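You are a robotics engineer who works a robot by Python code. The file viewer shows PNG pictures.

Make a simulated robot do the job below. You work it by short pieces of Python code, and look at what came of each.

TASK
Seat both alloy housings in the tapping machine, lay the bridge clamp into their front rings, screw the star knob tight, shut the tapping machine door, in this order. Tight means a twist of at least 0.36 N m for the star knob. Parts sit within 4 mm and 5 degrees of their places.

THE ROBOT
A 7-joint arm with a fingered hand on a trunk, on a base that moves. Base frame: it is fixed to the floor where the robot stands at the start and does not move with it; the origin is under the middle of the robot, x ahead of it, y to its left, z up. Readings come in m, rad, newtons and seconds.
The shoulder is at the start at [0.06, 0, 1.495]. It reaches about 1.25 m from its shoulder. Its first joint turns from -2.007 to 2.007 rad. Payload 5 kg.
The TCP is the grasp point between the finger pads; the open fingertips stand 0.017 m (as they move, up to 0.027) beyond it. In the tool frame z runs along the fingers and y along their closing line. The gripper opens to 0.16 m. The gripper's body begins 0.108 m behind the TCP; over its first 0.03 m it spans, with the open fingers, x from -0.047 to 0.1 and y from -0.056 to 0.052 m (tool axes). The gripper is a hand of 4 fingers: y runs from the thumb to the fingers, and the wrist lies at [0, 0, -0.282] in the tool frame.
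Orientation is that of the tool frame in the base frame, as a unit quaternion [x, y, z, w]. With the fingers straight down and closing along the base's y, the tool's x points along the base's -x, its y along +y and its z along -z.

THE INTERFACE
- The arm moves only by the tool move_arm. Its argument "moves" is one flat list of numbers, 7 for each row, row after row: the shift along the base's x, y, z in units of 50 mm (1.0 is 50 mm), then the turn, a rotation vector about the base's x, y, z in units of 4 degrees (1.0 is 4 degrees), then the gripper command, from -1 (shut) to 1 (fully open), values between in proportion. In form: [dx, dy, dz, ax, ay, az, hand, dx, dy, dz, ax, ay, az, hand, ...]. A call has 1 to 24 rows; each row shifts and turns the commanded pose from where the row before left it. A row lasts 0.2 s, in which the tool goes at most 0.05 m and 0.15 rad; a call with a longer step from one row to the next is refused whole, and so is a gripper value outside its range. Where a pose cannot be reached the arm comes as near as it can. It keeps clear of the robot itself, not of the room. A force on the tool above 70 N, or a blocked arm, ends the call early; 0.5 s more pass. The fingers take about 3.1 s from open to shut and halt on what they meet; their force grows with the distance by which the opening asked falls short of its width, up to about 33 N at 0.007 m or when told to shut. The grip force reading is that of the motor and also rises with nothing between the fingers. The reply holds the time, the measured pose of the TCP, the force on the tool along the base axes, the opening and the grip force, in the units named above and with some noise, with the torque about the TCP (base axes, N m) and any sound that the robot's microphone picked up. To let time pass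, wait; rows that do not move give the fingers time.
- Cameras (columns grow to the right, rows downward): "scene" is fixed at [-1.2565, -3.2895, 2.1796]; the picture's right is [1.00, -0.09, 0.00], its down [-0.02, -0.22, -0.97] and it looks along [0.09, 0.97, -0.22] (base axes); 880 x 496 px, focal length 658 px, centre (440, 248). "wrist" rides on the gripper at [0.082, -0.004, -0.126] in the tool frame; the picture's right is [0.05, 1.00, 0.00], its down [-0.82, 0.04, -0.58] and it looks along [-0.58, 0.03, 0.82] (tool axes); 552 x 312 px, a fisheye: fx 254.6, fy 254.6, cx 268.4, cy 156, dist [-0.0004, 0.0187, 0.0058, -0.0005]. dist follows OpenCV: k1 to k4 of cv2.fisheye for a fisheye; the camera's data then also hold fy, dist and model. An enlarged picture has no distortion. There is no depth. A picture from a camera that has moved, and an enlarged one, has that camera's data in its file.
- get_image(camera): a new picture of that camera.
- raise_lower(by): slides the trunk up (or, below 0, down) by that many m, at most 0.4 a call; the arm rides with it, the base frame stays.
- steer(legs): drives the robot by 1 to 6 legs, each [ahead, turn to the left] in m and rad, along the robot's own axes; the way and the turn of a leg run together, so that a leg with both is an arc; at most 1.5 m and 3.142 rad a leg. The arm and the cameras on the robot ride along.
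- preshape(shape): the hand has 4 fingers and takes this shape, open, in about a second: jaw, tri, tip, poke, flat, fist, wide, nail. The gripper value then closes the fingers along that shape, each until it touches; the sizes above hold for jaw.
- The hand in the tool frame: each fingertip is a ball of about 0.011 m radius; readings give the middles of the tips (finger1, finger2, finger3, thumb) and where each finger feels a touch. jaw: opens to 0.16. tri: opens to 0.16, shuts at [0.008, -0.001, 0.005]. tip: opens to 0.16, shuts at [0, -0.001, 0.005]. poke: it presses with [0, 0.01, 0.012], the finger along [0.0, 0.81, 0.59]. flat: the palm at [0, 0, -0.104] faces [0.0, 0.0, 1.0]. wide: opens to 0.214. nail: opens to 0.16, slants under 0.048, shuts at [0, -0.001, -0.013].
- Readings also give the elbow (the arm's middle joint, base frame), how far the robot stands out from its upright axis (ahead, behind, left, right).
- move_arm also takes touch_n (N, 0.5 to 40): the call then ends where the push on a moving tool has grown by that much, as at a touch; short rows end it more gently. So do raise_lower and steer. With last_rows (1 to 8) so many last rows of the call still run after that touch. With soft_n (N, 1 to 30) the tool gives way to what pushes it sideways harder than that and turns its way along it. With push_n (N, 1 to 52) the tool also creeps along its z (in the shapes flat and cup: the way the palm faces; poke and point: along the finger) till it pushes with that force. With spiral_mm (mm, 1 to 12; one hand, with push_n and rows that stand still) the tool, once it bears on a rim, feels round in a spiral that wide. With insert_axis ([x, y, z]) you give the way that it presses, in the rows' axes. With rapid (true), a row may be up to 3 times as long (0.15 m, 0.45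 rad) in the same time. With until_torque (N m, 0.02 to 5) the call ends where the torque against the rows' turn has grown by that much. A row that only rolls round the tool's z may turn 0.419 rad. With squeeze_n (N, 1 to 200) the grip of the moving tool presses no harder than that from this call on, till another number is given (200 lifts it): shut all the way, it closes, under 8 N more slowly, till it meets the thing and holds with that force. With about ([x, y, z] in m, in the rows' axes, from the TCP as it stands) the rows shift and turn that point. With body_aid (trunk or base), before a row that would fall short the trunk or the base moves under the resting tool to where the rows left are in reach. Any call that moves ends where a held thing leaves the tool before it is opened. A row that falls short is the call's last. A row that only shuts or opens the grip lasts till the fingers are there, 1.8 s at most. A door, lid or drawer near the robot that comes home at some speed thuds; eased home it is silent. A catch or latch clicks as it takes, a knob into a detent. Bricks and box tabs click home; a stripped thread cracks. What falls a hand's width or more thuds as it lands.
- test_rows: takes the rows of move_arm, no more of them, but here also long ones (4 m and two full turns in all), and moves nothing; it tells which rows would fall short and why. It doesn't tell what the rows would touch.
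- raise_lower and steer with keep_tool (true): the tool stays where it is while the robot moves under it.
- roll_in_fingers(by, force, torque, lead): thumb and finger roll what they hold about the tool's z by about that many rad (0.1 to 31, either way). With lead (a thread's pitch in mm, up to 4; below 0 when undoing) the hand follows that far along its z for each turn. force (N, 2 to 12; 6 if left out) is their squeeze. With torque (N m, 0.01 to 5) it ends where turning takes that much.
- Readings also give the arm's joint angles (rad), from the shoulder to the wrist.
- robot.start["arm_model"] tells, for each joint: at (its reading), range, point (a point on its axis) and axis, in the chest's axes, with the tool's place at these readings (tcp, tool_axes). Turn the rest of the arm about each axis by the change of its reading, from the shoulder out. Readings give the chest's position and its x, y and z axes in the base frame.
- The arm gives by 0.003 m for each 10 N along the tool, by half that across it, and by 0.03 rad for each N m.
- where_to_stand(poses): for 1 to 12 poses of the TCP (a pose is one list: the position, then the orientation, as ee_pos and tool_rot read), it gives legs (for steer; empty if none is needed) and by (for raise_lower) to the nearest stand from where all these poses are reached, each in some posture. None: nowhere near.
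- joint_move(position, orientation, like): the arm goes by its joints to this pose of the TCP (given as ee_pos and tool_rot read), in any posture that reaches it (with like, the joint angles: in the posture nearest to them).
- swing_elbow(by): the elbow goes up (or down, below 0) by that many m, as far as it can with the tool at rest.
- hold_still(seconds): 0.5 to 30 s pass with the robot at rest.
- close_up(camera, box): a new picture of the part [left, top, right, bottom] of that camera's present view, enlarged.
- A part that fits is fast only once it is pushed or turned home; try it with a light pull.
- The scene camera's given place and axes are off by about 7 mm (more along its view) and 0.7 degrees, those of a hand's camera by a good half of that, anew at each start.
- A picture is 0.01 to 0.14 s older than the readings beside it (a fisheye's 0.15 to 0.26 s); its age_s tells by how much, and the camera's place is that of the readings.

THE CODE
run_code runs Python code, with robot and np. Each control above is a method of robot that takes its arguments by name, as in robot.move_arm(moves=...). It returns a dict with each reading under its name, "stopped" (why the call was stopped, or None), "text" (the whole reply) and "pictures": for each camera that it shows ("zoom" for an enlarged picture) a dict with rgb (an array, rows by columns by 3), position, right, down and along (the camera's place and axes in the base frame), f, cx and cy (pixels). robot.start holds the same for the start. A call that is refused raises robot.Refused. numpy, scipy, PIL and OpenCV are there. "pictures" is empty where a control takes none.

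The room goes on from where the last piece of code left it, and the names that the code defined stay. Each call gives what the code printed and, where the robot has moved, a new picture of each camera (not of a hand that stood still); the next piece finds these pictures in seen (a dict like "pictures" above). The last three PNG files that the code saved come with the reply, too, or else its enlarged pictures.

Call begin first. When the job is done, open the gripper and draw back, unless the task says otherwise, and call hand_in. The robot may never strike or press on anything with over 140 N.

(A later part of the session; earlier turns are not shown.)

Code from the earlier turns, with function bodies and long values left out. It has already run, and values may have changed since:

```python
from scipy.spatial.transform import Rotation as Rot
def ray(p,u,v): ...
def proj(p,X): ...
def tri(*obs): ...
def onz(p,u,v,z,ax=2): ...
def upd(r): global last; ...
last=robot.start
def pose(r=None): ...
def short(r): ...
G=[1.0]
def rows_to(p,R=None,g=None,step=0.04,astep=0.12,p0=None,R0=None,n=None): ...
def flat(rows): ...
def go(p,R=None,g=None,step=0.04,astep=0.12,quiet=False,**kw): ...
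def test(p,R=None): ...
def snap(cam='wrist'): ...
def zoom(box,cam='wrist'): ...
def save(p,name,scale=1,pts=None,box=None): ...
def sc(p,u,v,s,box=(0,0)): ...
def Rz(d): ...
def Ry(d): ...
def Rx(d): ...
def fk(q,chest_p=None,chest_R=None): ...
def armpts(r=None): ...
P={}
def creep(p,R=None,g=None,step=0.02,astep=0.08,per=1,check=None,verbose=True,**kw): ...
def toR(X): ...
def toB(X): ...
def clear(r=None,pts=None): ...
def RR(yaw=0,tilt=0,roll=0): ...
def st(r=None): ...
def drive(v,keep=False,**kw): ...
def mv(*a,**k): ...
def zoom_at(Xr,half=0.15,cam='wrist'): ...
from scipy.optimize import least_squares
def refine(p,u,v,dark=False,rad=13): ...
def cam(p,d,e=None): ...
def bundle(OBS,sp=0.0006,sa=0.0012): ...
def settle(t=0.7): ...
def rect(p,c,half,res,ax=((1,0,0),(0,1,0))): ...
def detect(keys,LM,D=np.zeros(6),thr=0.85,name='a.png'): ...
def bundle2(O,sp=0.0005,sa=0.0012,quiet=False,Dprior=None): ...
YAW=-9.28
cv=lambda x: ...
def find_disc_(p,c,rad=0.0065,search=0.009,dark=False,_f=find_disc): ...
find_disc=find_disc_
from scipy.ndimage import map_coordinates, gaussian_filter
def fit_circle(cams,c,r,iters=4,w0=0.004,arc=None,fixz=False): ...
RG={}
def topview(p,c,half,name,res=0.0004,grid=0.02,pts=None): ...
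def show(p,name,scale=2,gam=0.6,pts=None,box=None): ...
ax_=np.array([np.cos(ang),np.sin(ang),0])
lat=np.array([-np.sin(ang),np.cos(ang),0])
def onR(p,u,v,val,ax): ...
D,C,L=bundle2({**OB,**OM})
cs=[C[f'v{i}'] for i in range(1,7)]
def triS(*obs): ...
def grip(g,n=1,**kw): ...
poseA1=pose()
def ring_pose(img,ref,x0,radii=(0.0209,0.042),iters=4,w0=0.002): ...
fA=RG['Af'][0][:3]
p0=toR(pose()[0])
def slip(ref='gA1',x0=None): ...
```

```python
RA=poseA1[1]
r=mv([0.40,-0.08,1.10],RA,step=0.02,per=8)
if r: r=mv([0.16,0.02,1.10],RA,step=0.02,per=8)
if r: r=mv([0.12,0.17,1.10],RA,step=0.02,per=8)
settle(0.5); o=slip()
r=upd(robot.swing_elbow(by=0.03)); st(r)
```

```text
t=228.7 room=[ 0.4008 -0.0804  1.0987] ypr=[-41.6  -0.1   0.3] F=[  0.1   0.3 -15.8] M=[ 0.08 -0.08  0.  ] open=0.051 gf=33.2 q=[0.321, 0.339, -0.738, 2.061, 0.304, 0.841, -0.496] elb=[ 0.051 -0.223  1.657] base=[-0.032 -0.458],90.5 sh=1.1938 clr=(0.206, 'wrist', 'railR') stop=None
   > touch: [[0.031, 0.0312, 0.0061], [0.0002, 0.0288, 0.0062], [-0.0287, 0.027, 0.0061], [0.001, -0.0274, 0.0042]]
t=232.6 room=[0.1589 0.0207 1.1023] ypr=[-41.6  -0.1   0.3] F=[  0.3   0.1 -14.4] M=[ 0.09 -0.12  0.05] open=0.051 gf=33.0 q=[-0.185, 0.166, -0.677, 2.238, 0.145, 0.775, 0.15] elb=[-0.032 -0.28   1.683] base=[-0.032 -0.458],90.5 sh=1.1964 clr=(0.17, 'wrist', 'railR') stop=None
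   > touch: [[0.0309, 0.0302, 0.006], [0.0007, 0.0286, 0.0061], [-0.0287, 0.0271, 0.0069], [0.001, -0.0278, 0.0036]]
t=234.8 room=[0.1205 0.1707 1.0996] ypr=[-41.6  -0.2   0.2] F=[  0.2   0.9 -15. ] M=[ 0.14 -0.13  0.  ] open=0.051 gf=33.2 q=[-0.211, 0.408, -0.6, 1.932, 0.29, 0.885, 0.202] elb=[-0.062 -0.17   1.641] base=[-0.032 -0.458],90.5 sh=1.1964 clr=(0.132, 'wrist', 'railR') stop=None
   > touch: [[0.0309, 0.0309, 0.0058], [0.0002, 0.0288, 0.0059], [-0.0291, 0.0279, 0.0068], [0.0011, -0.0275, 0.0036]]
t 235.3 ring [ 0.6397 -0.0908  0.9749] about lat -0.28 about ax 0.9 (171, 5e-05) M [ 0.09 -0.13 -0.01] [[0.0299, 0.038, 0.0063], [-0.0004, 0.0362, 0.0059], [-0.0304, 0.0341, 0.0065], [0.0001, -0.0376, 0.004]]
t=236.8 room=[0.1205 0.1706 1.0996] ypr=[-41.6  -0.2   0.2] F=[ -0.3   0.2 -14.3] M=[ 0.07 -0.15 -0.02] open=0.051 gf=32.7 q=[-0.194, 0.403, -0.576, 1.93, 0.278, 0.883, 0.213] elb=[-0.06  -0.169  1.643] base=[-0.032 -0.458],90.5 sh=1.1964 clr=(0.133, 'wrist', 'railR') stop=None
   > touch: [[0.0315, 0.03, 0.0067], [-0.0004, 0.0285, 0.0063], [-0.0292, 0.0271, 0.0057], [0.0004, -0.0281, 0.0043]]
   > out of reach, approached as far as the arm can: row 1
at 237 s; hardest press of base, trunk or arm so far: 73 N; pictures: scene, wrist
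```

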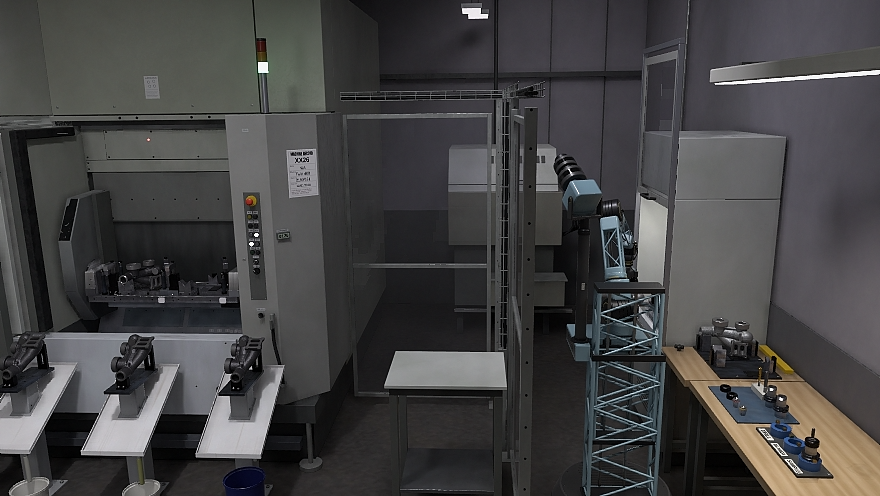

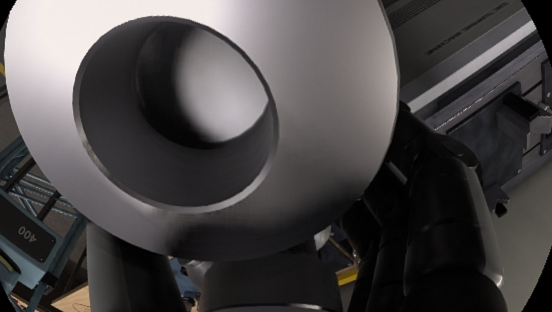

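```python
r=upd(robot.raise_lower(by=-0.2,keep_tool=True)); st(r)
if not r['stopped']:
    r=drive(0.11); settle(0.5); o=slip()
    r=mv([0.36,0.55,1.10],RA,step=0.02,per=6)
    settle(0.5); o=slip()
```

```text
t=240.3 room=[0.1206 0.1714 1.101 ] ypr=[-41.6  -0.    0.3] F=[  0.7   0.  -14.3] M=[ 0.08 -0.12  0.01] open=0.0509 gf=33.0 q=[-0.258, 0.227, -0.634, 1.686, 0.136, 1.271, 0.333] elb=[-0.049 -0.254  1.476] base=[-0.032 -0.458],90.5 sh=0.997 clr=(0.132, 'wrist', 'railR') stop=None
   > touch: [[0.0301, 0.0296, 0.0058], [-0.0001, 0.0291, 0.006], [-0.0292, 0.0258, 0.0065], [0.0011, -0.0289, 0.004]]
t=243.6 room=[0.103  0.7504 1.1   ] ypr=[-40.9  -0.1   0.3] F=[ -0.4  -0.2 -14.4] M=[ 0.11 -0.09 -0.01] open=0.0509 gf=32.7 q=[-0.257, 0.227, -0.634, 1.686, 0.138, 1.271, 0.332] elb=[-0.063  0.327  1.476] base=[-0.045  0.121],91.3 sh=0.9972 clr=(0.202, 'wrist', 'door') stop=None
   > touch: [[0.0307, 0.0292, 0.0055], [0.0007, 0.0288, 0.0058], [-0.0296, 0.0259, 0.0065], [0.0012, -0.0279, 0.0033]]
t 244.1 ring [ 0.6392 -0.0909  0.9743] about lat -0.21 about ax 1.14 (191, 7e-05) M [ 0.09 -0.14  0.03] [[0.0299, 0.038, 0.0063], [-0.0004, 0.0362, 0.0059], [-0.0304, 0.0341, 0.0065], [0.0001, -0.0376, 0.004]]
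t=248.9 room=[0.3592 0.5478 1.098 ] ypr=[-41.3   0.2  -0.1] F=[  0.3   0.5 -15.2] M=[ 0.06 -0.12  0.  ] open=0.0509 gf=33.5 q=[0.127, 0.157, -0.813, 1.789, 0.12, 1.25, -0.229] elb=[-0.003  0.283  1.486] base=[-0.045  0.121],91.3 sh=0.9972 clr=(0.093, 'fore', 'door') stop=None
   > touch: [[0.0305, 0.0297, 0.0069], [0.0003, 0.0284, 0.0057], [-0.0282, 0.026, 0.0058], [0.0009, -0.0283, 0.0039]]
t 249.4 ring [ 0.6391 -0.0909  0.9743] about lat -0.26 about ax 1.13 (173, 7e-05) M [ 0.1  -0.11  0.02] [[0.0299, 0.038, 0.0063], [-0.0004, 0.0362, 0.0059], [-0.0304, 0.0341, 0.0065], [0.0001, -0.0376, 0.004]]
at 249 s; hardest press of base, trunk or arm so far: 73 N; pictures: scene, wrist
```

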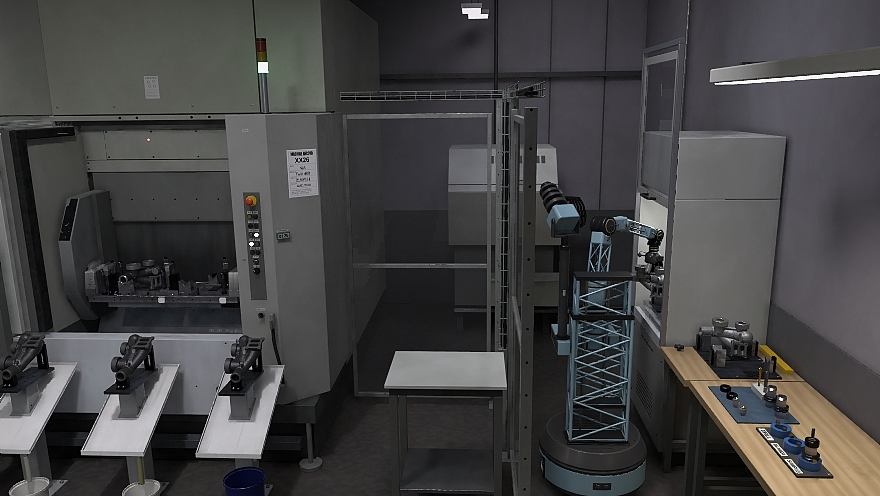

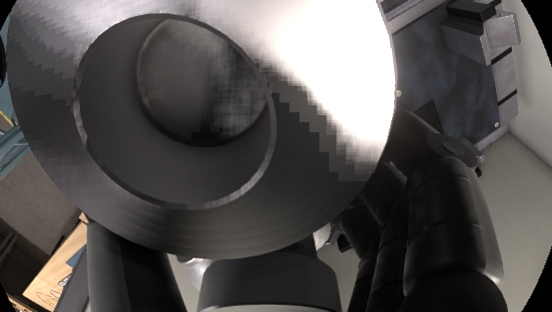

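```python
def place_pose(o,poseref,ring_t):
    Rt=Rot.from_rotvec(np.radians(np.r_[o[1],0])).inv()
    p=np.array(ring_t)-Rt.apply(o[0]-toR(poseref[0]))
    R=Rz(YAW)*Rt*Rz(-YAW)*poseref[1]
    return p,R
ringM=fA+np.array([-0.0857,0.6038,0.0602])
pM,RM=place_pose(o,poseA1,ringM); print(pM)
r=mv([0.47,0.515,1.10],RM,step=0.02,per=4)
if r: r=mv([pM[0],pM[1],1.09],RM,step=0.02,per=4)
if r: r=mv(pM+[0,0,0.04],RM,step=0.01,per=5,touch_n=5)
settle(); p=snap(); P['pM0']=p; print(ring_pose(p,p,ringM+[0,0,0.04],w0=0.003,iters=5), ringM); o=slip()
Zs=zoom([625,255,685,325],'scene')
```

```text
[0.6123 0.4952 0.957 ]
t=251.9 room=[0.4695 0.5181 1.1011] ypr=[-41.8   0.2  -0.6] F=[ -0.6   0.2 -15.5] M=[ 0.09 -0.12 -0.01] open=0.0509 gf=32.9 q=[0.349, 0.342, -0.859, 1.602, 0.265, 1.33, -0.492] elb=[0.047 0.354 1.458] base=[-0.045  0.121],91.3 sh=0.9969 clr=(0.076, 'fore', 'door') stop=None
   > touch: [[0.0307, 0.0302, 0.0059], [-0.0002, 0.0294, 0.0057], [-0.0292, 0.0257, 0.0064], [0.0007, -0.0277, 0.0043]]
t=256.3 room=[0.6121 0.4932 1.0906] ypr=[-41.8   0.5  -0.8] F=[ -0.1  -0.2 -14.1] M=[ 0.13 -0.12  0.02] open=0.0509 gf=33.0 q=[0.475, 0.831, -1.335, 1.274, 0.796, 1.618, -0.918] elb=[0.156 0.498 1.325] base=[-0.045  0.121],91.3 sh=0.9973 clr=(0.144, 'elbow', 'door') stop=None
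   > touch: [[0.0312, 0.0288, 0.0066], [-0.0001, 0.0292, 0.0059], [-0.029, 0.0256, 0.0061], [0.0005, -0.0283, 0.0038]]
t=261.1 room=[0.6141 0.4957 0.9973] ypr=[-41.4   0.2  -1. ] F=[  0.8  -0.3 -14.7] M=[ 0.05 -0.1  -0.01] open=0.0509 gf=32.9 q=[0.445, 0.895, -1.297, 1.41, 0.846, 1.471, -0.974] elb=[0.157 0.521 1.299] base=[-0.045  0.121],91.3 sh=0.9972 clr=(0.161, 'wrist', 'wallR') stop=None
   > touch: [[0.0308, 0.0298, 0.0055], [0.0, 0.0294, 0.0061], [-0.0285, 0.0263, 0.0054], [0.0011, -0.0278, 0.0037]]
(array([0.5544, 0.5152, 1.0777]), array([ 0.13, -0.36]), 190, 7e-05) [0.5545 0.5142 1.0378]
t 261.8 ring [ 0.6387 -0.091   0.9737] about lat -0.23 about ax 1.5 (184, 7e-05) M [ 0.09 -0.12 -0.01] [[0.0299, 0.038, 0.0063], [-0.0004, 0.0362, 0.0059], [-0.0304, 0.0341, 0.0065], [0.0001, -0.0376, 0.004]]
at 262 s; hardest press of base, trunk or arm so far: 73 N; pictures: scene, wrist, 379_zoom.png
```

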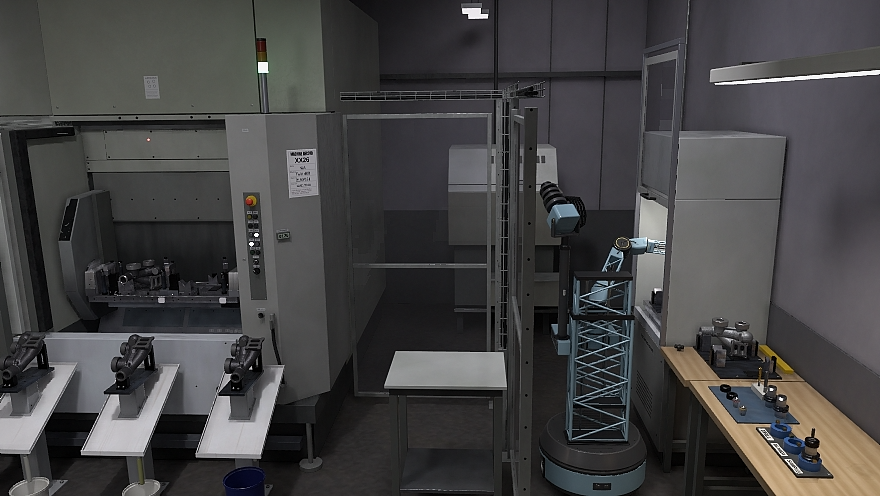

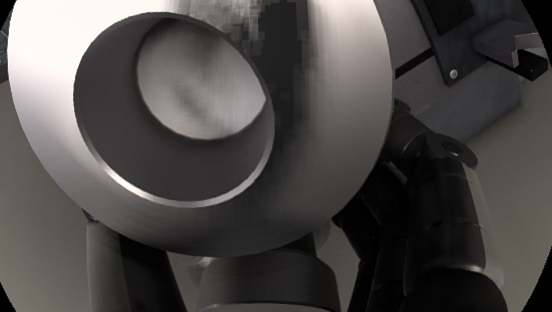

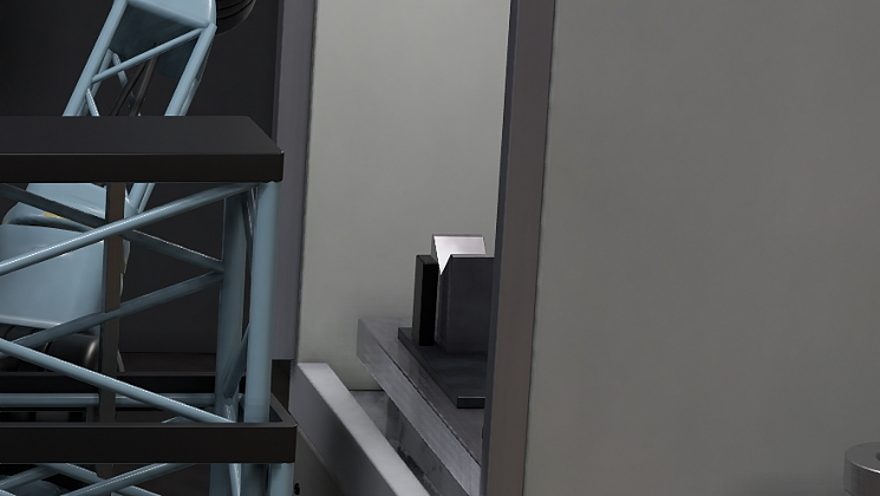

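```python
pM,RM=place_pose(o,poseA1,ringM); print(pM)
r=mv(pM+[0,0,0.012],RM,step=0.005,per=8,touch_n=4)
if r:
    r=mv(pM+[0,0,-0.004],RM,step=0.002,per=10,touch_n=5)
settle(); st(); p=snap(); print(ring_pose(p,p,ringM,w0=0.004,iters=5), ringM); o=slip()
```

```text
[0.6124 0.4949 0.9575]
t=263.4 room=[0.6119 0.4957 0.9682] ypr=[-41.3   0.1  -1.4] F=[  0.3   0.2 -14.4] M=[ 0.07 -0.13  0.01] open=0.0509 gf=32.4 q=[0.443, 0.913, -1.272, 1.445, 0.852, 1.431, -0.981] elb=[0.157 0.531 1.293] base=[-0.045  0.121],91.3 sh=0.9972 clr=(0.161, 'wrist', 'wallR') stop=None
   > touch: [[0.0308, 0.0301, 0.0056], [0.0003, 0.0297, 0.0066], [-0.0294, 0.0259, 0.0066], [0.0013, -0.0288, 0.0043]]
t=265.6 room=[0.6127 0.4962 0.9582] ypr=[-41.8   0.3  -1.3] F=[  0.1   0.4 -12.8] M=[0.11 0.02 0.07] open=0.0509 gf=32.9 q=[0.447, 0.916, -1.26, 1.456, 0.857, 1.415, -0.979] elb=[0.157 0.529 1.292] base=[-0.045  0.121],91.3 sh=0.9972 clr=(0.159, 'wrist', 'low') stop=stopped in row 8: the force on the tool changed by as much as was asked; the commanded pose now lies on the row's line, as far along as the tool got
   > touch: [[0.0312, 0.0294, 0.0055], [0.0005, 0.0289, 0.0064], [-0.0285, 0.0255, 0.0063], [0.0014, -0.0284, 0.004]]
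   > stopped in row 8: the force on the tool changed by as much as was asked; the commanded pose now lies on the row's line, as far along as the tool got
t=266.3 room=[0.6128 0.4962 0.9582] ypr=[-41.8   0.3  -1.3] F=[ -0.1  -0.1 -14.1] M=[0.15 0.03 0.04] open=0.0509 gf=32.7 q=[0.447, 0.916, -1.26, 1.456, 0.857, 1.415, -0.979] elb=[0.157 0.529 1.292] base=[-0.045  0.121],91.3 sh=0.9972 clr=(0.159, 'wrist', 'low') stop=None
   > mean force: [0.37, 0.02, -13.01]
   > touch: [[0.0306, 0.0299, 0.006], [0.0001, 0.0292, 0.0065], [-0.0282, 0.0257, 0.0065], [0.0013, -0.0281, 0.0038]]
(array([0.554 , 0.5146, 1.041 ]), array([0.51, 0.92]), 180, 8e-05) [0.5545 0.5142 1.0378]
t 266.3 ring [ 0.6399 -0.0921  0.9747] about lat 0.77 about ax 1.47 (185, 7e-05) M [0.15 0.03 0.04] [[0.0299, 0.038, 0.0063], [-0.0004, 0.0362, 0.0059], [-0.0304, 0.0341, 0.0065], [0.0001, -0.0376, 0.004]]
at 266 s; hardest press of base, trunk or arm so far: 73 N; pictures: scene, wrist
```

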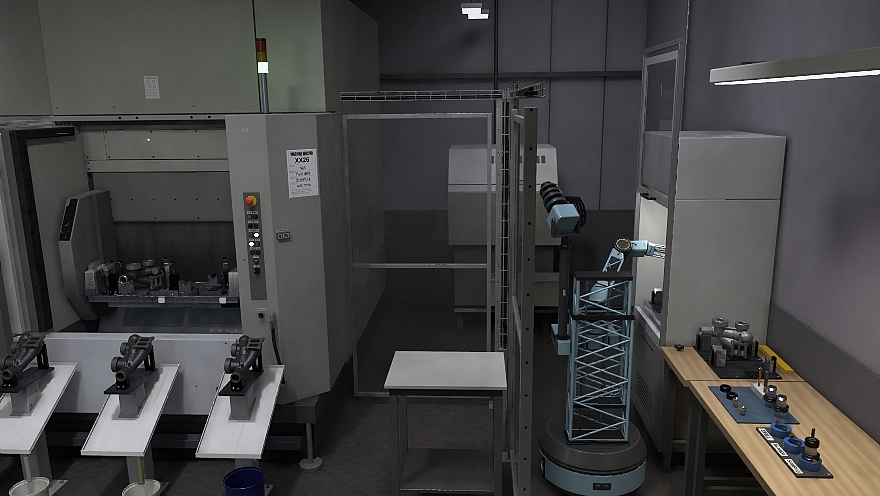

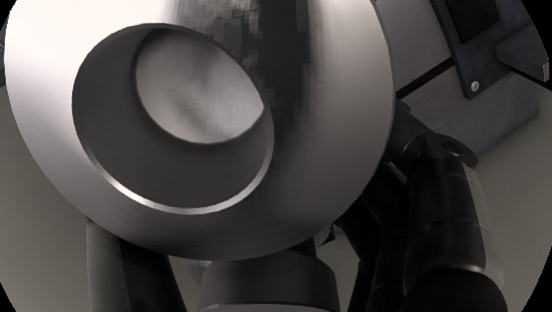

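```python
def step(d=(0,0,0),rot=(0,0,0),g=None,n=1,hold=0.6,**kw):
    if g is not None: G[0]=g
    row=list(toB(d)/n/0.05)+list(toB(rot)/n/4)+[G[0]]
    r=upd(robot.move_arm(moves=flat([row]*n),**kw))
    stp=r['stopped']
    if stp: print('   STOP',stp)
    if hold: r=settle(hold)
    return r
def meanF(r=None):
    r=r or last
    return toR(r['mean force']) if 'mean force' in r else toR(r['ft_force'])
for i in range(5):
    r=step((0,0,-0.0015)); p=snap(); rp=ring_pose(p,p,ringM,w0=0.004,iters=5)
    print(toR(r['ee_pos']),meanF().round(1),toR(r['moment']).round(2),rp[0]-ringM,rp[1])
    if meanF()[2]>-2: break
```

```text
[0.6127 0.4963 0.9581] [  1.1  -0.4 -11.2] [ 0.1  -0.    0.01] [-0.0006  0.0007  0.0026] [3.34 2.4 ]
[0.6126 0.4963 0.9579] [ 2.2 -0.4 -5.8] [0.11 0.05 0.05] [-0.0009  0.0001  0.0024] [4.23 1.57]
[0.6126 0.4963 0.9578] [ 2.7 -0.3 -3. ] [0.11 0.05 0.04] [-0.0005  0.0006  0.0031] [0.41 0.93]
[0.611  0.4958 0.9554] [2.9 0.2 1.8] [0.12 0.06 0.03] [-0.0009  0.0014  0.0032] [4.08 0.95]
at 270 s; hardest press of base, trunk or arm so far: 73 N; pictures: scene, wrist
```

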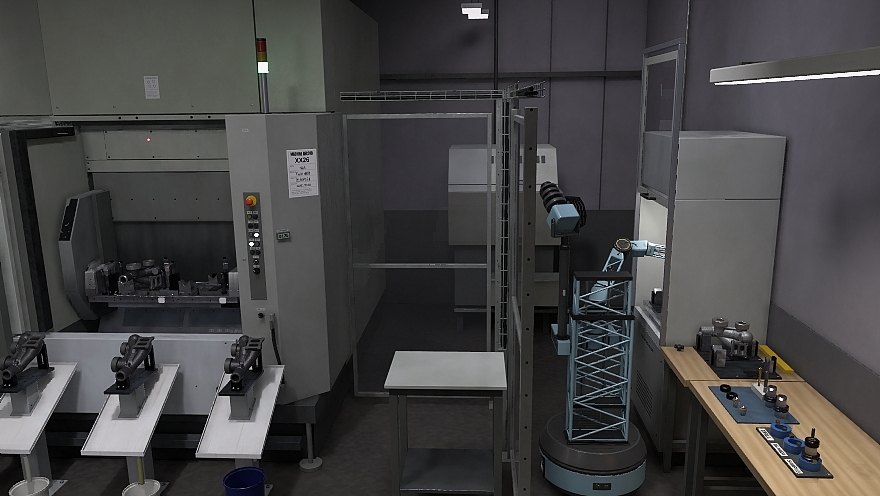

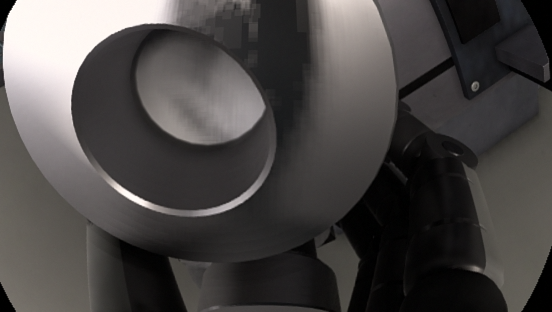

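```python
r=grip(-1,2,squeeze_n=4); settle(0.5)
p=snap(); rp=ring_pose(p,p,ringM,w0=0.003,iters=5); print(meanF().round(1),rp[0]-ringM,rp[1:])
r=grip(0.1,3); r=grip(0.35,2,squeeze_n=200); settle(0.5)
p=snap(); rp=ring_pose(p,p,ringM,w0=0.003,iters=5); print(meanF().round(1),rp[0]-ringM,rp[1:])
```

```text
t=271.2 room=[0.6111 0.4959 0.9559] ypr=[-41.8   0.1  -1.4] F=[3.4 0.4 3.5] M=[-0.01  0.05  0.  ] open=0.0516 gf=5.3 q=[0.447, 0.916, -1.258, 1.454, 0.855, 1.414, -0.977] elb=[0.157 0.529 1.292] base=[-0.045  0.121],91.3 sh=0.9973 clr=(0.159, 'wrist', 'low') stop=None
   > mean force: [2.91, -0.39, 1.99]
   > touch: [[0.0308, 0.0297, 0.0059], [-0.0004, 0.029, 0.006], [-0.0291, 0.0262, 0.0059], [0.0019, -0.0283, 0.0036]]
[[0.0298, 0.0389, 0.0066], [-0.0004, 0.0372, 0.0074], [-0.0306, 0.0349, 0.0065], [-0.0004, -0.0381, 0.0042]]
[3.3 0.7 2.1] [-0.0018  0.0004  0.0029] (array([ 4.03, -0.08]), 97, 9e-05)
t=274.9 room=[0.6118 0.4966 0.9573] ypr=[-41.8   0.4  -1.1] F=[-0.5 -0.2  0.8] M=[ 0.   -0.02  0.  ] open=0.0866 gf=0.1 q=[0.45, 0.913, -1.251, 1.456, 0.857, 1.408, -0.977] elb=[0.159 0.526 1.291] base=[-0.045  0.121],91.3 sh=0.9972 clr=(0.158, 'wrist', 'low') stop=None
   > mean force: [0.29, -0.21, 0.1]
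[[0.0297, 0.0544, 0.0057], [0.0007, 0.054, 0.0064], [-0.0303, 0.0536, 0.0058], [0.0003, -0.0556, 0.0037]]
t=280.4 room=[0.6119 0.4962 0.9576] ypr=[-41.8   0.4  -1.1] F=[ 0.1 -0.7  0.1] M=[ 0.   -0.02  0.01] open=0.1026 gf=0.2 q=[0.452, 0.913, -1.251, 1.456, 0.857, 1.41, -0.977] elb=[0.157 0.529 1.292] base=[-0.045  0.121],91.3 sh=0.9972 clr=(0.158, 'wrist', 'low') stop=None
   > mean force: [-0.02, 0.06, -0.09]
[[0.0304, 0.0636, 0.0056], [0.0009, 0.0643, 0.0064], [-0.03, 0.0637, 0.0056], [0.0007, -0.0666, 0.0039]]
[ 0.1  0.1 -0.2] [-0.0009 -0.0013  0.0017] (array([ 4.2 , -0.04]), 92, 0.00012)
at 281 s; hardest press of base, trunk or arm so far: 73 N; pictures: scene, wrist
```

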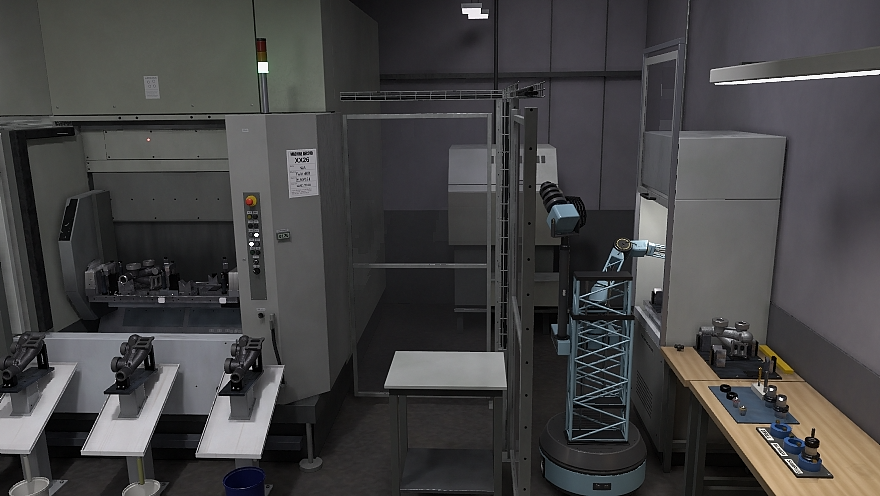

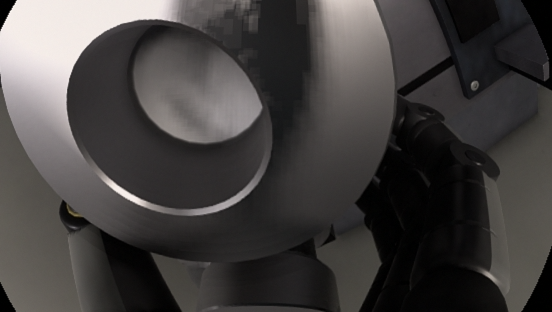

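```python
p0=toR(pose()[0])
r=mv([p0[0],p0[1],1.06],None,step=0.01,per=6,touch_n=5)
if r: r=mv([0.60,0.49,1.16],RR(-42),g=1.0)
if r:
    settle(); P['x1']=zoom_at([0.61,0.48,0.95],0.15)
    r=mv([0.50,0.50,1.16],RR(-5))
if r:
    settle(); P['x2']=zoom_at([0.59,0.49,0.93],0.17)
show(P['x1'],'a.png',gam=0.8); show(P['x2'],'b.png',gam=0.8)
cx=[cam(P[k],D) for k in ['x1','x2']]
TM=np.array([-0.0857,0.6038,0.0602])
for n in ['Af','Af_in','Ar','Ar_in']:
    f=fit_circle(cx,RG[n][0][:3]+TM,RG[n][0][3],w0=0.003); print(n,f[0]-np.r_[RG[n][0][:3]+TM,RG[n][0][3]],f[1:])
```

```text
t=285.9 room=[0.6112 0.495  1.0548] ypr=[-41.7   0.4  -1.1] F=[-0.6 -0.8 -0.4] M=[-0.01 -0.01  0.03] open=0.1026 gf=0.1 q=[0.464, 0.843, -1.302, 1.33, 0.792, 1.555, -0.925] elb=[0.155 0.504 1.321] base=[-0.045  0.121],91.3 sh=0.9992 clr=(0.157, 'elbow', 'door') stop=None
t=287.8 room=[0.6023 0.4918 1.1583] ypr=[-42.4  -0.5  -0. ] F=[ 1.  -0.4 -0.3] M=[-0.06  0.01 -0.05] open=0.1599 gf=0.1 q=[0.471, 0.784, -1.384, 1.187, 0.771, 1.709, -0.88] elb=[0.145 0.483 1.346] base=[-0.045  0.121],91.3 sh=0.9972 clr=(0.1, 'fore', 'door') stop=None
t=291.5 room=[0.4993 0.5004 1.1601] ypr=[-4.9  0.5 -0.1] F=[-0.4 -0.6 -0.1] M=[-0.03  0.01  0.02] open=0.1599 gf=0.0 q=[0.187, 0.585, -1.384, 1.456, 0.574, 1.573, -1.431] elb=[0.041 0.453 1.407] base=[-0.045  0.121],91.3 sh=0.9977 clr=(0.071, 'fore', 'door') stop=None
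Af [-0.002   0.0003  0.0068 -0.0008] (163, 0.000104735982847666)
Af_in [-0.0019  0.0002  0.007  -0.0004] (154, 8.096988247109638e-05)
Ar [-0.0042  0.0002  0.0037 -0.    ] (155, 0.000262381615116318)
Ar_in [-0.0039  0.0004  0.0041 -0.0004] (150, 0.00024360241753985414)
at 292 s; hardest press of base, trunk or arm so far: 73 N; pictures: scene, wrist, a.png, b.png
```

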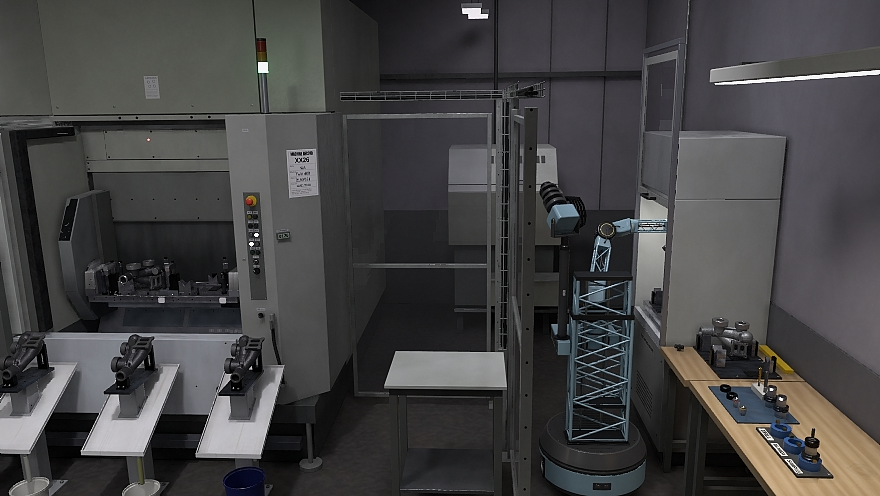

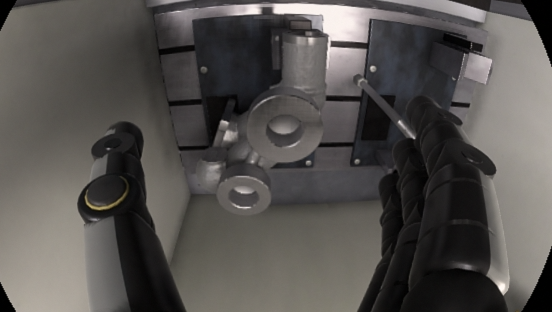

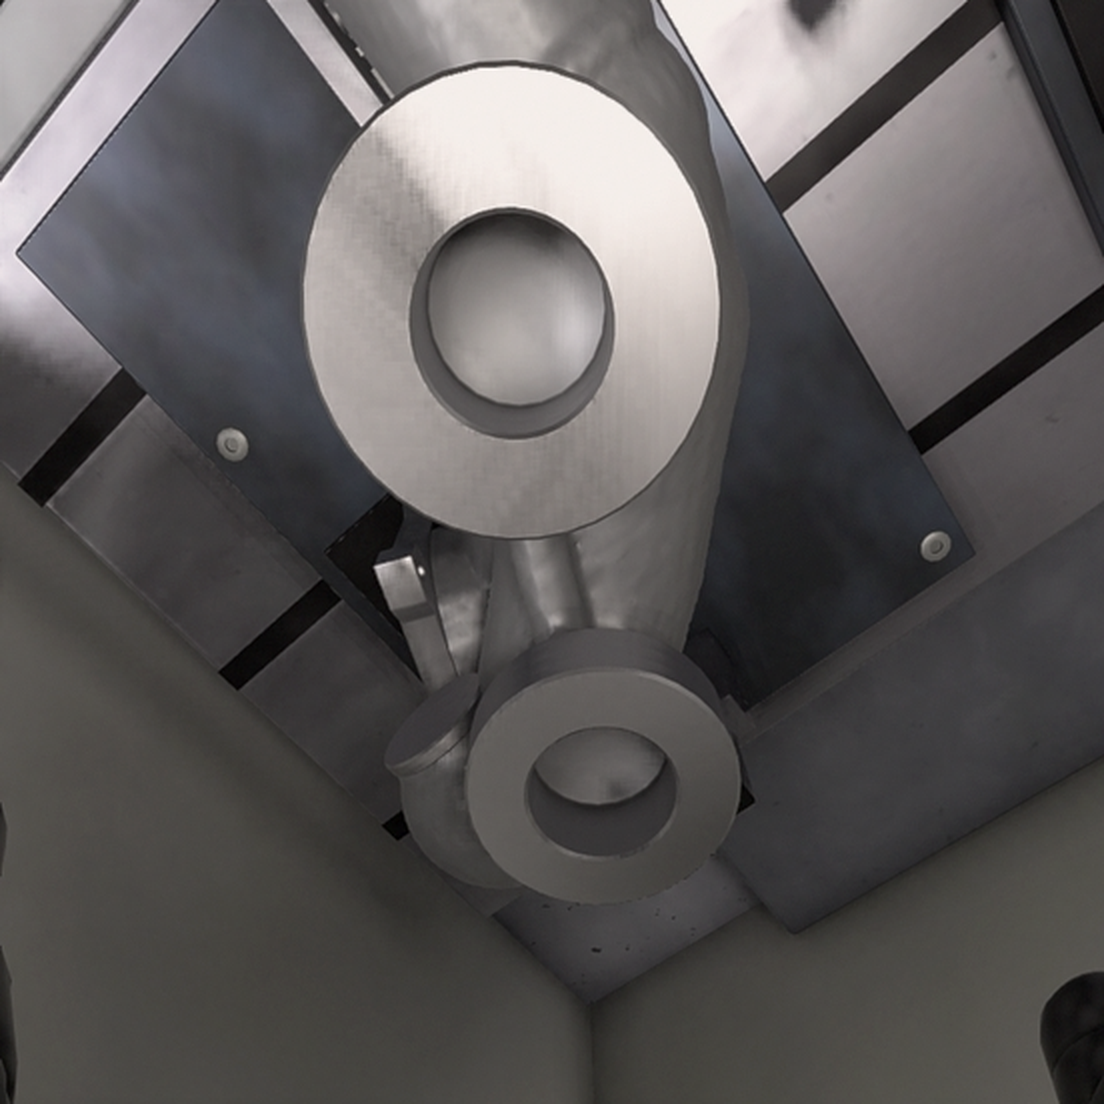

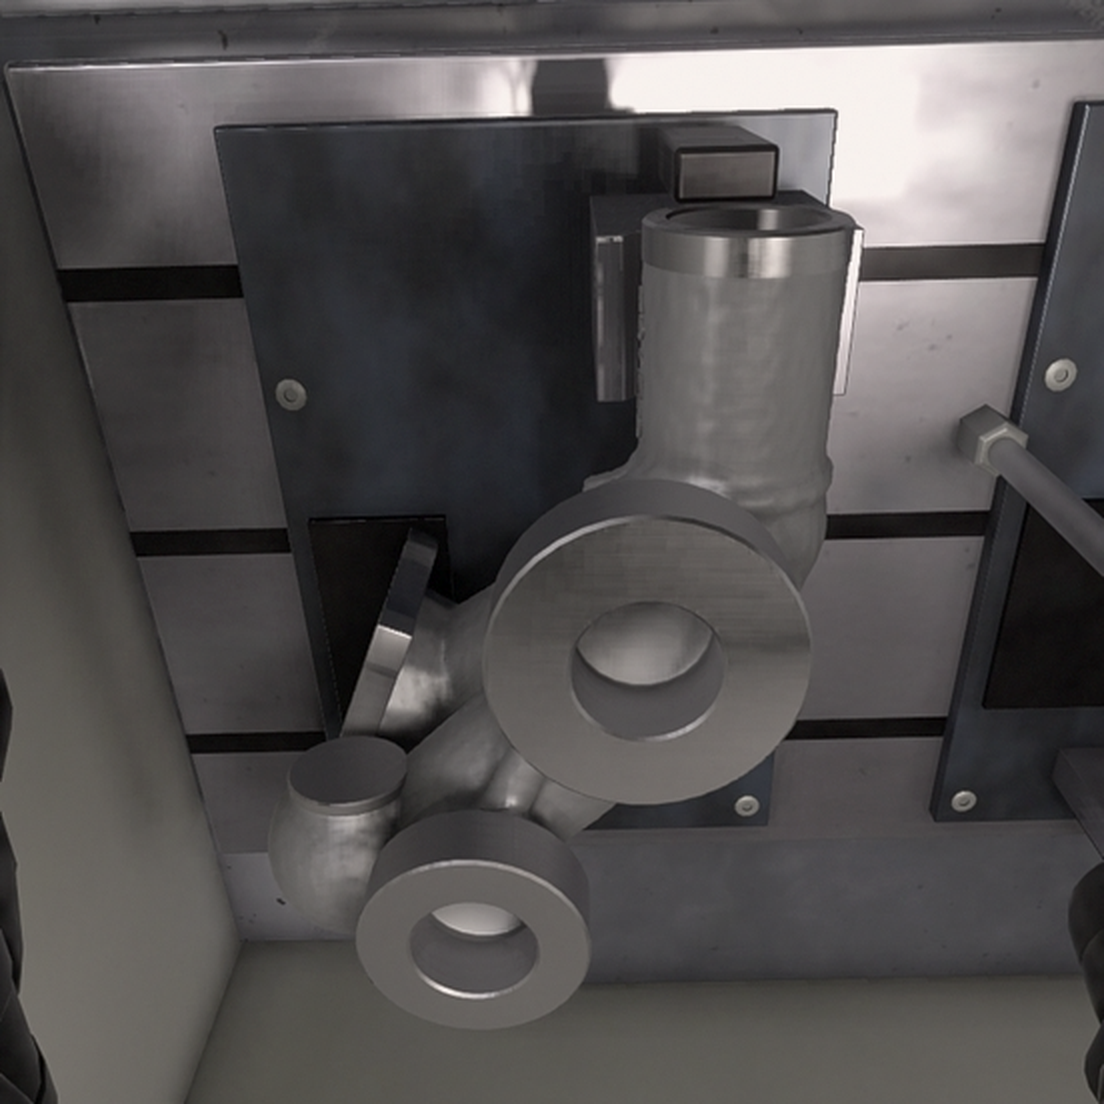

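```python
LMall=dict(L)
LMall['A4']=L['A1']+[0,0.192,0.0005]; LMall['B4']=L['B1']+[0,0.192,0]; LMall['B3']=L['B2']+[0,0.192,0]; LMall['N4']=L['N1']+[0,0.192,0]
def resect(k,names=None,thr=0.82,verbose=True):
    p=cam(P[k],D); ob=[]
    for n,c in LMall.items():
        if names and n[0] not in names: continue
        uv,s,im,X=find_disc(p,c,search=0.005)
        if s>thr: ob.append((n,c,uv))
    def res(e):
        q=cam(P[k],D,e)
        return np.r_[np.concatenate([(proj(q,toB(c))[0]-uv)/0.4 for n,c,uv in ob]) if ob else [],e[:3]/0.0008,e[3:]/0.002]
    s=least_squares(res,np.zeros(6),x_scale=0.001)
    if verbose: print(k,[o[0] for o in ob],'corr',s.x.round(4),'cost',round(s.cost,1))
    return cam(P[k],D,s.x)
def circ_pts(c,n,r,th):
    n=np.array(n,float); a=np.cross(n,[0,1,0.]); a/=np.linalg.norm(a); b=np.cross(n,a)
    return c+r[...,None]*(np.cos(th)[...,None]*a+np.sin(th)[...,None]*b)
def fit_rigid(cams,circles,T0,x0=None,w0=0.004,iters=6,piv=None,thr=8,draw=None):
    piv=np.array([0.69,-0.115,0.89]) if piv is None else piv
    x=np.zeros(6) if x0 is None else np.array(x0,float)
    th=np.linspace(0,2*np.pi,90,endpoint=False)
    Gs=[gaussian_filter(p['rgb'].astype(float).mean(2),0.6) for p in cams]
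    tf=lambda y,X: Rot.from_rotvec(y[3:]).apply(X-piv)+piv+T0+y[:3]
    for it in range(iters):
        w=max(w0/(1.6**it),0.0007); ts=np.linspace(-w,w,41); ob=[]
        for p,g in zip(cams,Gs):
            for ci,(c,n,r0) in enumerate(circles):
                X=circ_pts(c,n,r0+ts[None]+0*th[:,None],th[:,None]+0*ts[None])
                uv=proj(p,toB(tf(x,X.reshape(-1,3)))).reshape(len(th),len(ts),2)
                I=map_coordinates(g,[uv[...,1],uv[...,0]],order=1,cval=np.nan); dI=np.abs(np.gradient(I,axis=1))/(ts[1]-ts[0])*0.001
                for i in range(len(th)):
                    if np.isnan(dI[i]).any(): continue
                    j=dI[i].argmax()
                    if 0<j<len(ts)-1 and dI[i,j]>thr: ob.append((*ray(p,*uv[i,j]),ci))
        O=toR(np.array([o[0] for o in ob])); Dd=toR(np.array([o[1] for o in ob])); CI=np.array([o[2] for o in ob])
        Cc=np.array([c[0] for c in circles])[CI]; Nn=np.array([c[1] for c in circles],float)[CI]; R0=np.array([c[2] for c in circles])[CI]
        def res(y):
            c=tf(y,Cc); n=Rot.from_rotvec(y[3:]).apply(Nn); dn=(Dd*n).sum(1); Q=O+Dd*(((c-O)*n).sum(1)/dn)[:,None]
            return (np.linalg.norm(Q-c,axis=1)-R0)*np.clip(np.abs(dn)*1.5,0.2,1)
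        s=least_squares(res,x,loss='cauchy',f_scale=0.0003,x_scale=[.001]*3+[.01]*3); x=s.x
    print('shift mm',(x[:3]*1000).round(1),'rot deg',np.degrees(x[3:]).round(2),'n',len(ob),'med',round(float(np.median(np.abs(s.fun))),5))
    return x,(lambda X: tf(x,np.array(X)))
rAc=np.array([0.7400,-0.1420,0.9774]); fAc=np.array([0.6402,-0.0896,0.9776])
CIRC=[(fAc,(0,0,1),0.042),(fAc,(0,0,1),0.0209),(rAc,(0,0,1),0.0361),(rAc,(0,0,1),0.0206)]
print('bench A'); xb,_=fit_rigid(cs,CIRC,np.zeros(3))
print('bench A two views'); xb,_=fit_rigid([C['v2'],C['v3']],CIRC,np.zeros(3))
cx=[resect(k,'MN') for k in ['x1','x2']]
xm,tfm=fit_rigid(cx,CIRC,TM,w0=0.005)
pe=np.array([0.5446,-0.0618,0.902])
print('front pipe',tfm(pe)-pe-TM,'rear pipe',tfm([0.80,-0.146,0.87])-[0.80,-0.146,0.87]-TM,'flange',tfm([0.72,-0.19,0.80])-[0.72,-0.19,0.80]-TM)
th=np.linspace(0,2*np.pi,24,endpoint=False)
ptsA=np.vstack([circ_pts(pe,(1,0,0),0.028+0*th,th),circ_pts(fAc,(0,0,1),0.042+0*th,th),circ_pts(rAc,(0,0,1),0.036+0*th,th)])
show(C['v2'],'a.png',pts=ptsA); show(cx[1],'b.png',pts=ptsA+TM,gam=0.8)
```

```text
bench A
shift mm [ 0.3 -0.   0.1] rot deg [-0.06 -0.11  0.12] n 1690 med 0.00022
bench A two views
shift mm [0.4 0.2 0.7] rot deg [ 0.02 -0.32  0.12] n 603 med 0.00017
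x1 ['M1', 'M3'] corr [ 0.0004 -0.     -0.      0.0001 -0.0012 -0.001 ] cost 0.5
x2 ['M1', 'M3', 'N1', 'N2'] corr [-0.0003  0.0001 -0.0002  0.0004  0.0002 -0.0006] cost 0.5
shift mm [-1.7  4.3  2. ] rot deg [ 3.1   0.3  -0.24] n 501 med 0.00017
front pipe [-0.0014  0.0042  0.0057] rear pipe [-0.0019  0.005  -0.0002] flange [-0.0024  0.0092 -0.002 ]
at 292 s; hardest press of base, trunk or arm so far: 73 N; pictures: a.png, b.png
```

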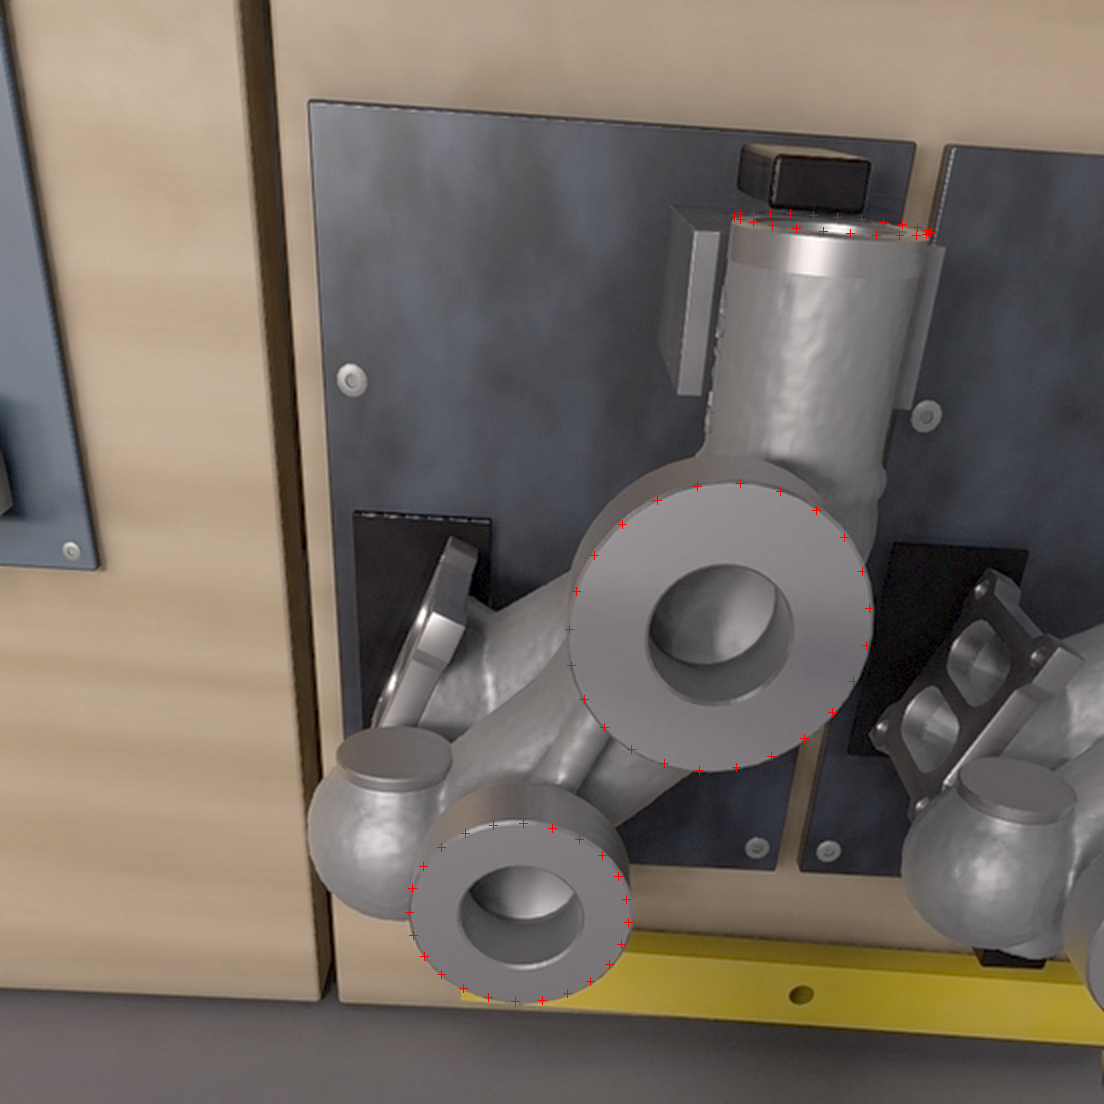

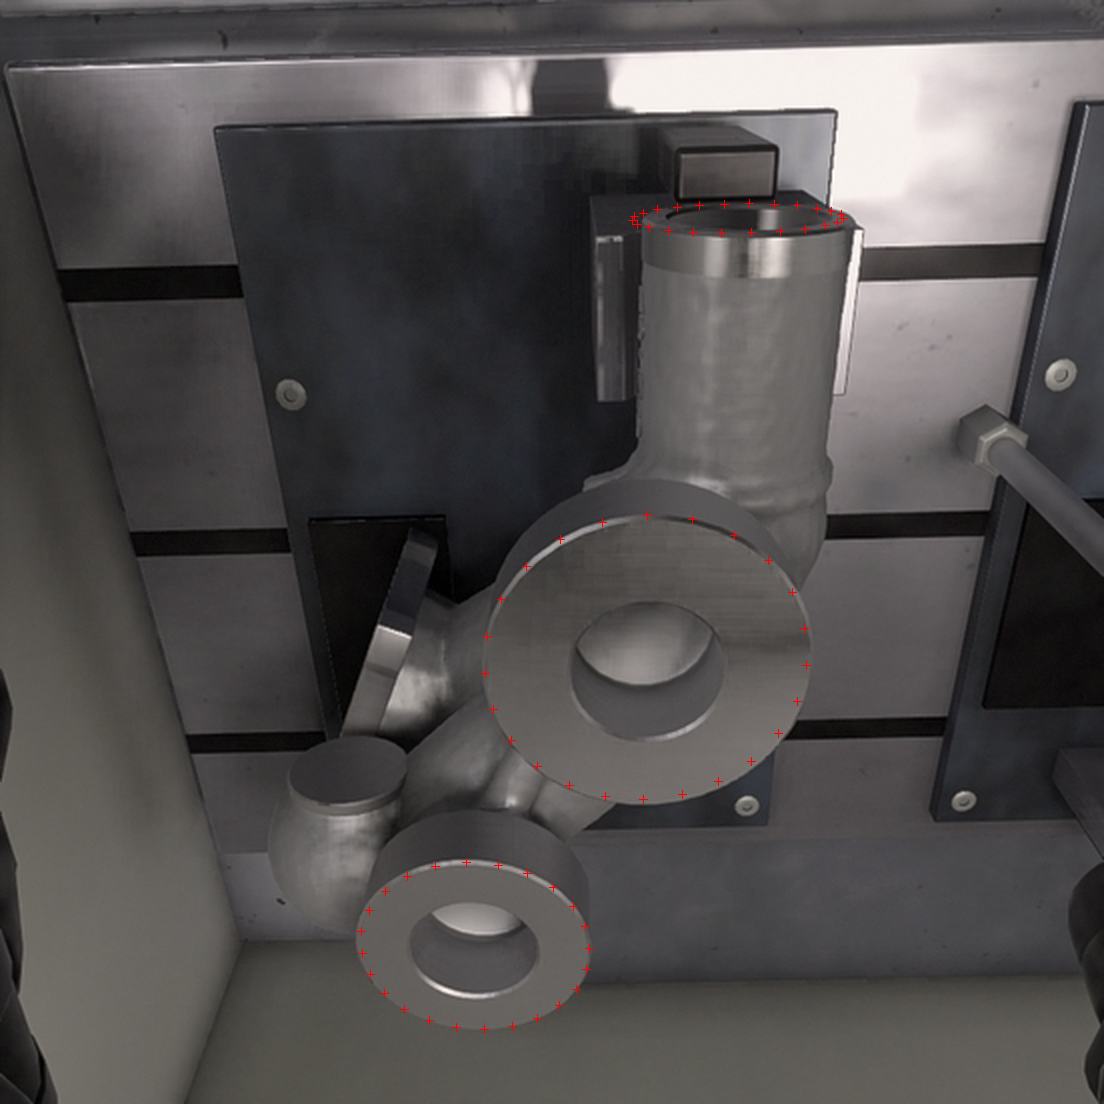

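```python
r=mv([0.63,0.50,1.16],RR(-80),per=4)
if r: r=mv([0.64,0.48,1.16],RR(-150),per=4)
if r:
    settle(); P['x3']=zoom_at([0.63,0.47,0.93],0.15)
    cx=[resect(k,'MN') for k in ['x1','x2','x3']]
    xm,tfm=fit_rigid(cx,CIRC,TM,w0=0.005)
    print('front pipe',tfm(pe)-pe-TM,'rear pipe',tfm([0.80,-0.146,0.87])-[0.80,-0.146,0.87]-TM,'flange',tfm([0.72,-0.19,0.80])-[0.72,-0.19,0.80]-TM)
    show(cx[2],'a.png',pts=ptsA+TM,gam=0.8)
    topview(cx[2],np.array([0.79,-0.146,0.872])+TM,0.06,'b.png',res=0.00015,grid=0.01)
    topview(C['v6'],np.array([0.79,-0.146,0.872]),0.06,'c.png',res=0.00015,grid=0.01)
    print(toR(cx[2]['position'])-TM,toR(C['v6']['position']))
```

```text
NOT MOVED: would fall short: row 12, 13, 14 (row 12: the arm would meet the robot's body; short by 0.006 m and 0.052 rad; another posture of the arm reaches the last pose; with body_aid the robot looks for a place from which the rows are in reach)
fingertips at the last pose, as now bent (base frame): [[0.793, 0.424, 1.155], [0.794, 0.394, 1.155], [0.793, 0.364, 1.155], [0.61, 0.391, 1.156]]
at 292 s; hardest press of base, trunk or arm so far: 73 N; pictures: scene, wrist
```

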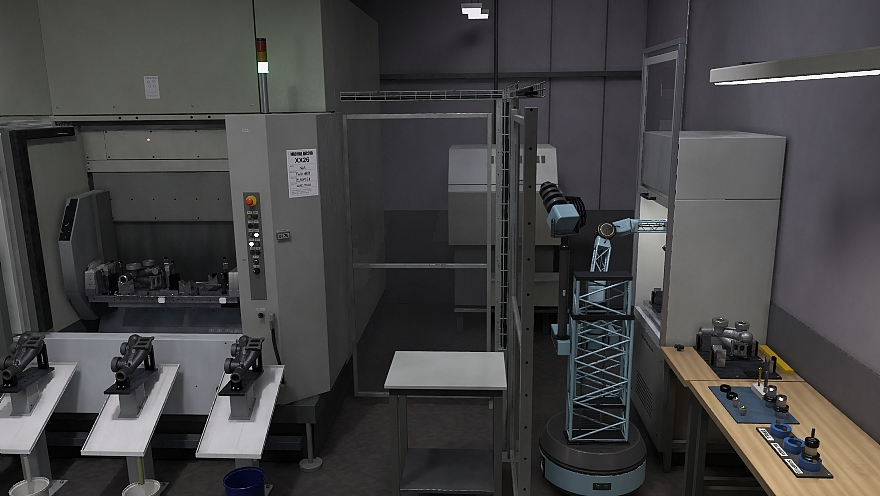

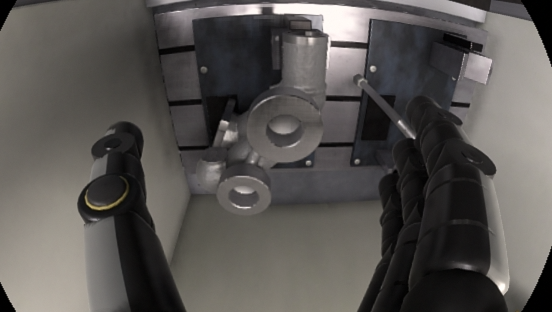

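```python
ft,e=triS((sc(C['v3'],474,425,2),0),(sc(C['v4'],462,621,2),0),(sc(C['v2'],421,616,2),0)); print(ft,e)
ft2,e=triS((sc(C['v3'],512,442,2),0),(sc(C['v4'],496,628,2),0),(sc(C['v2'],456,625,2),0)); print(ft2,e)
fb,e=triS((sc(C['v4'],514,497,2),0),(sc(C['v2'],452,538,2),0)); print(fb,e)
cap,e=triS((sc(C['v4'],426,760,2),0),(sc(C['v2'],395,757,2),0),(sc(C['v3'],437,583,2),0)); print(cap,e)
FP=np.array([ft,ft2,fb,cap])
show(C['v2'],'a.png',5,pts=FP,box=(140,240,290,420)); show(cx[1],'b.png',5,pts=FP+TM,box=(120,240,270,420),gam=0.7); show(cx[0],'c.png',5,pts=FP+TM,box=(140,230,290,410),gam=0.7)
```

```text
[ 0.6739 -0.1801  0.8852] [0.0017, 0.0012, 0.0024]
[ 0.6779 -0.1685  0.8832] [0.0011, 0.0008, 0.0015]
[ 0.6727 -0.1779  0.8016] [0.0002, 0.0002]
[ 0.7169 -0.19    0.9125] [0.0007, 0.0009, 0.0002]
at 292 s; hardest press of base, trunk or arm so far: 73 N; pictures: a.png, b.png, c.png
```

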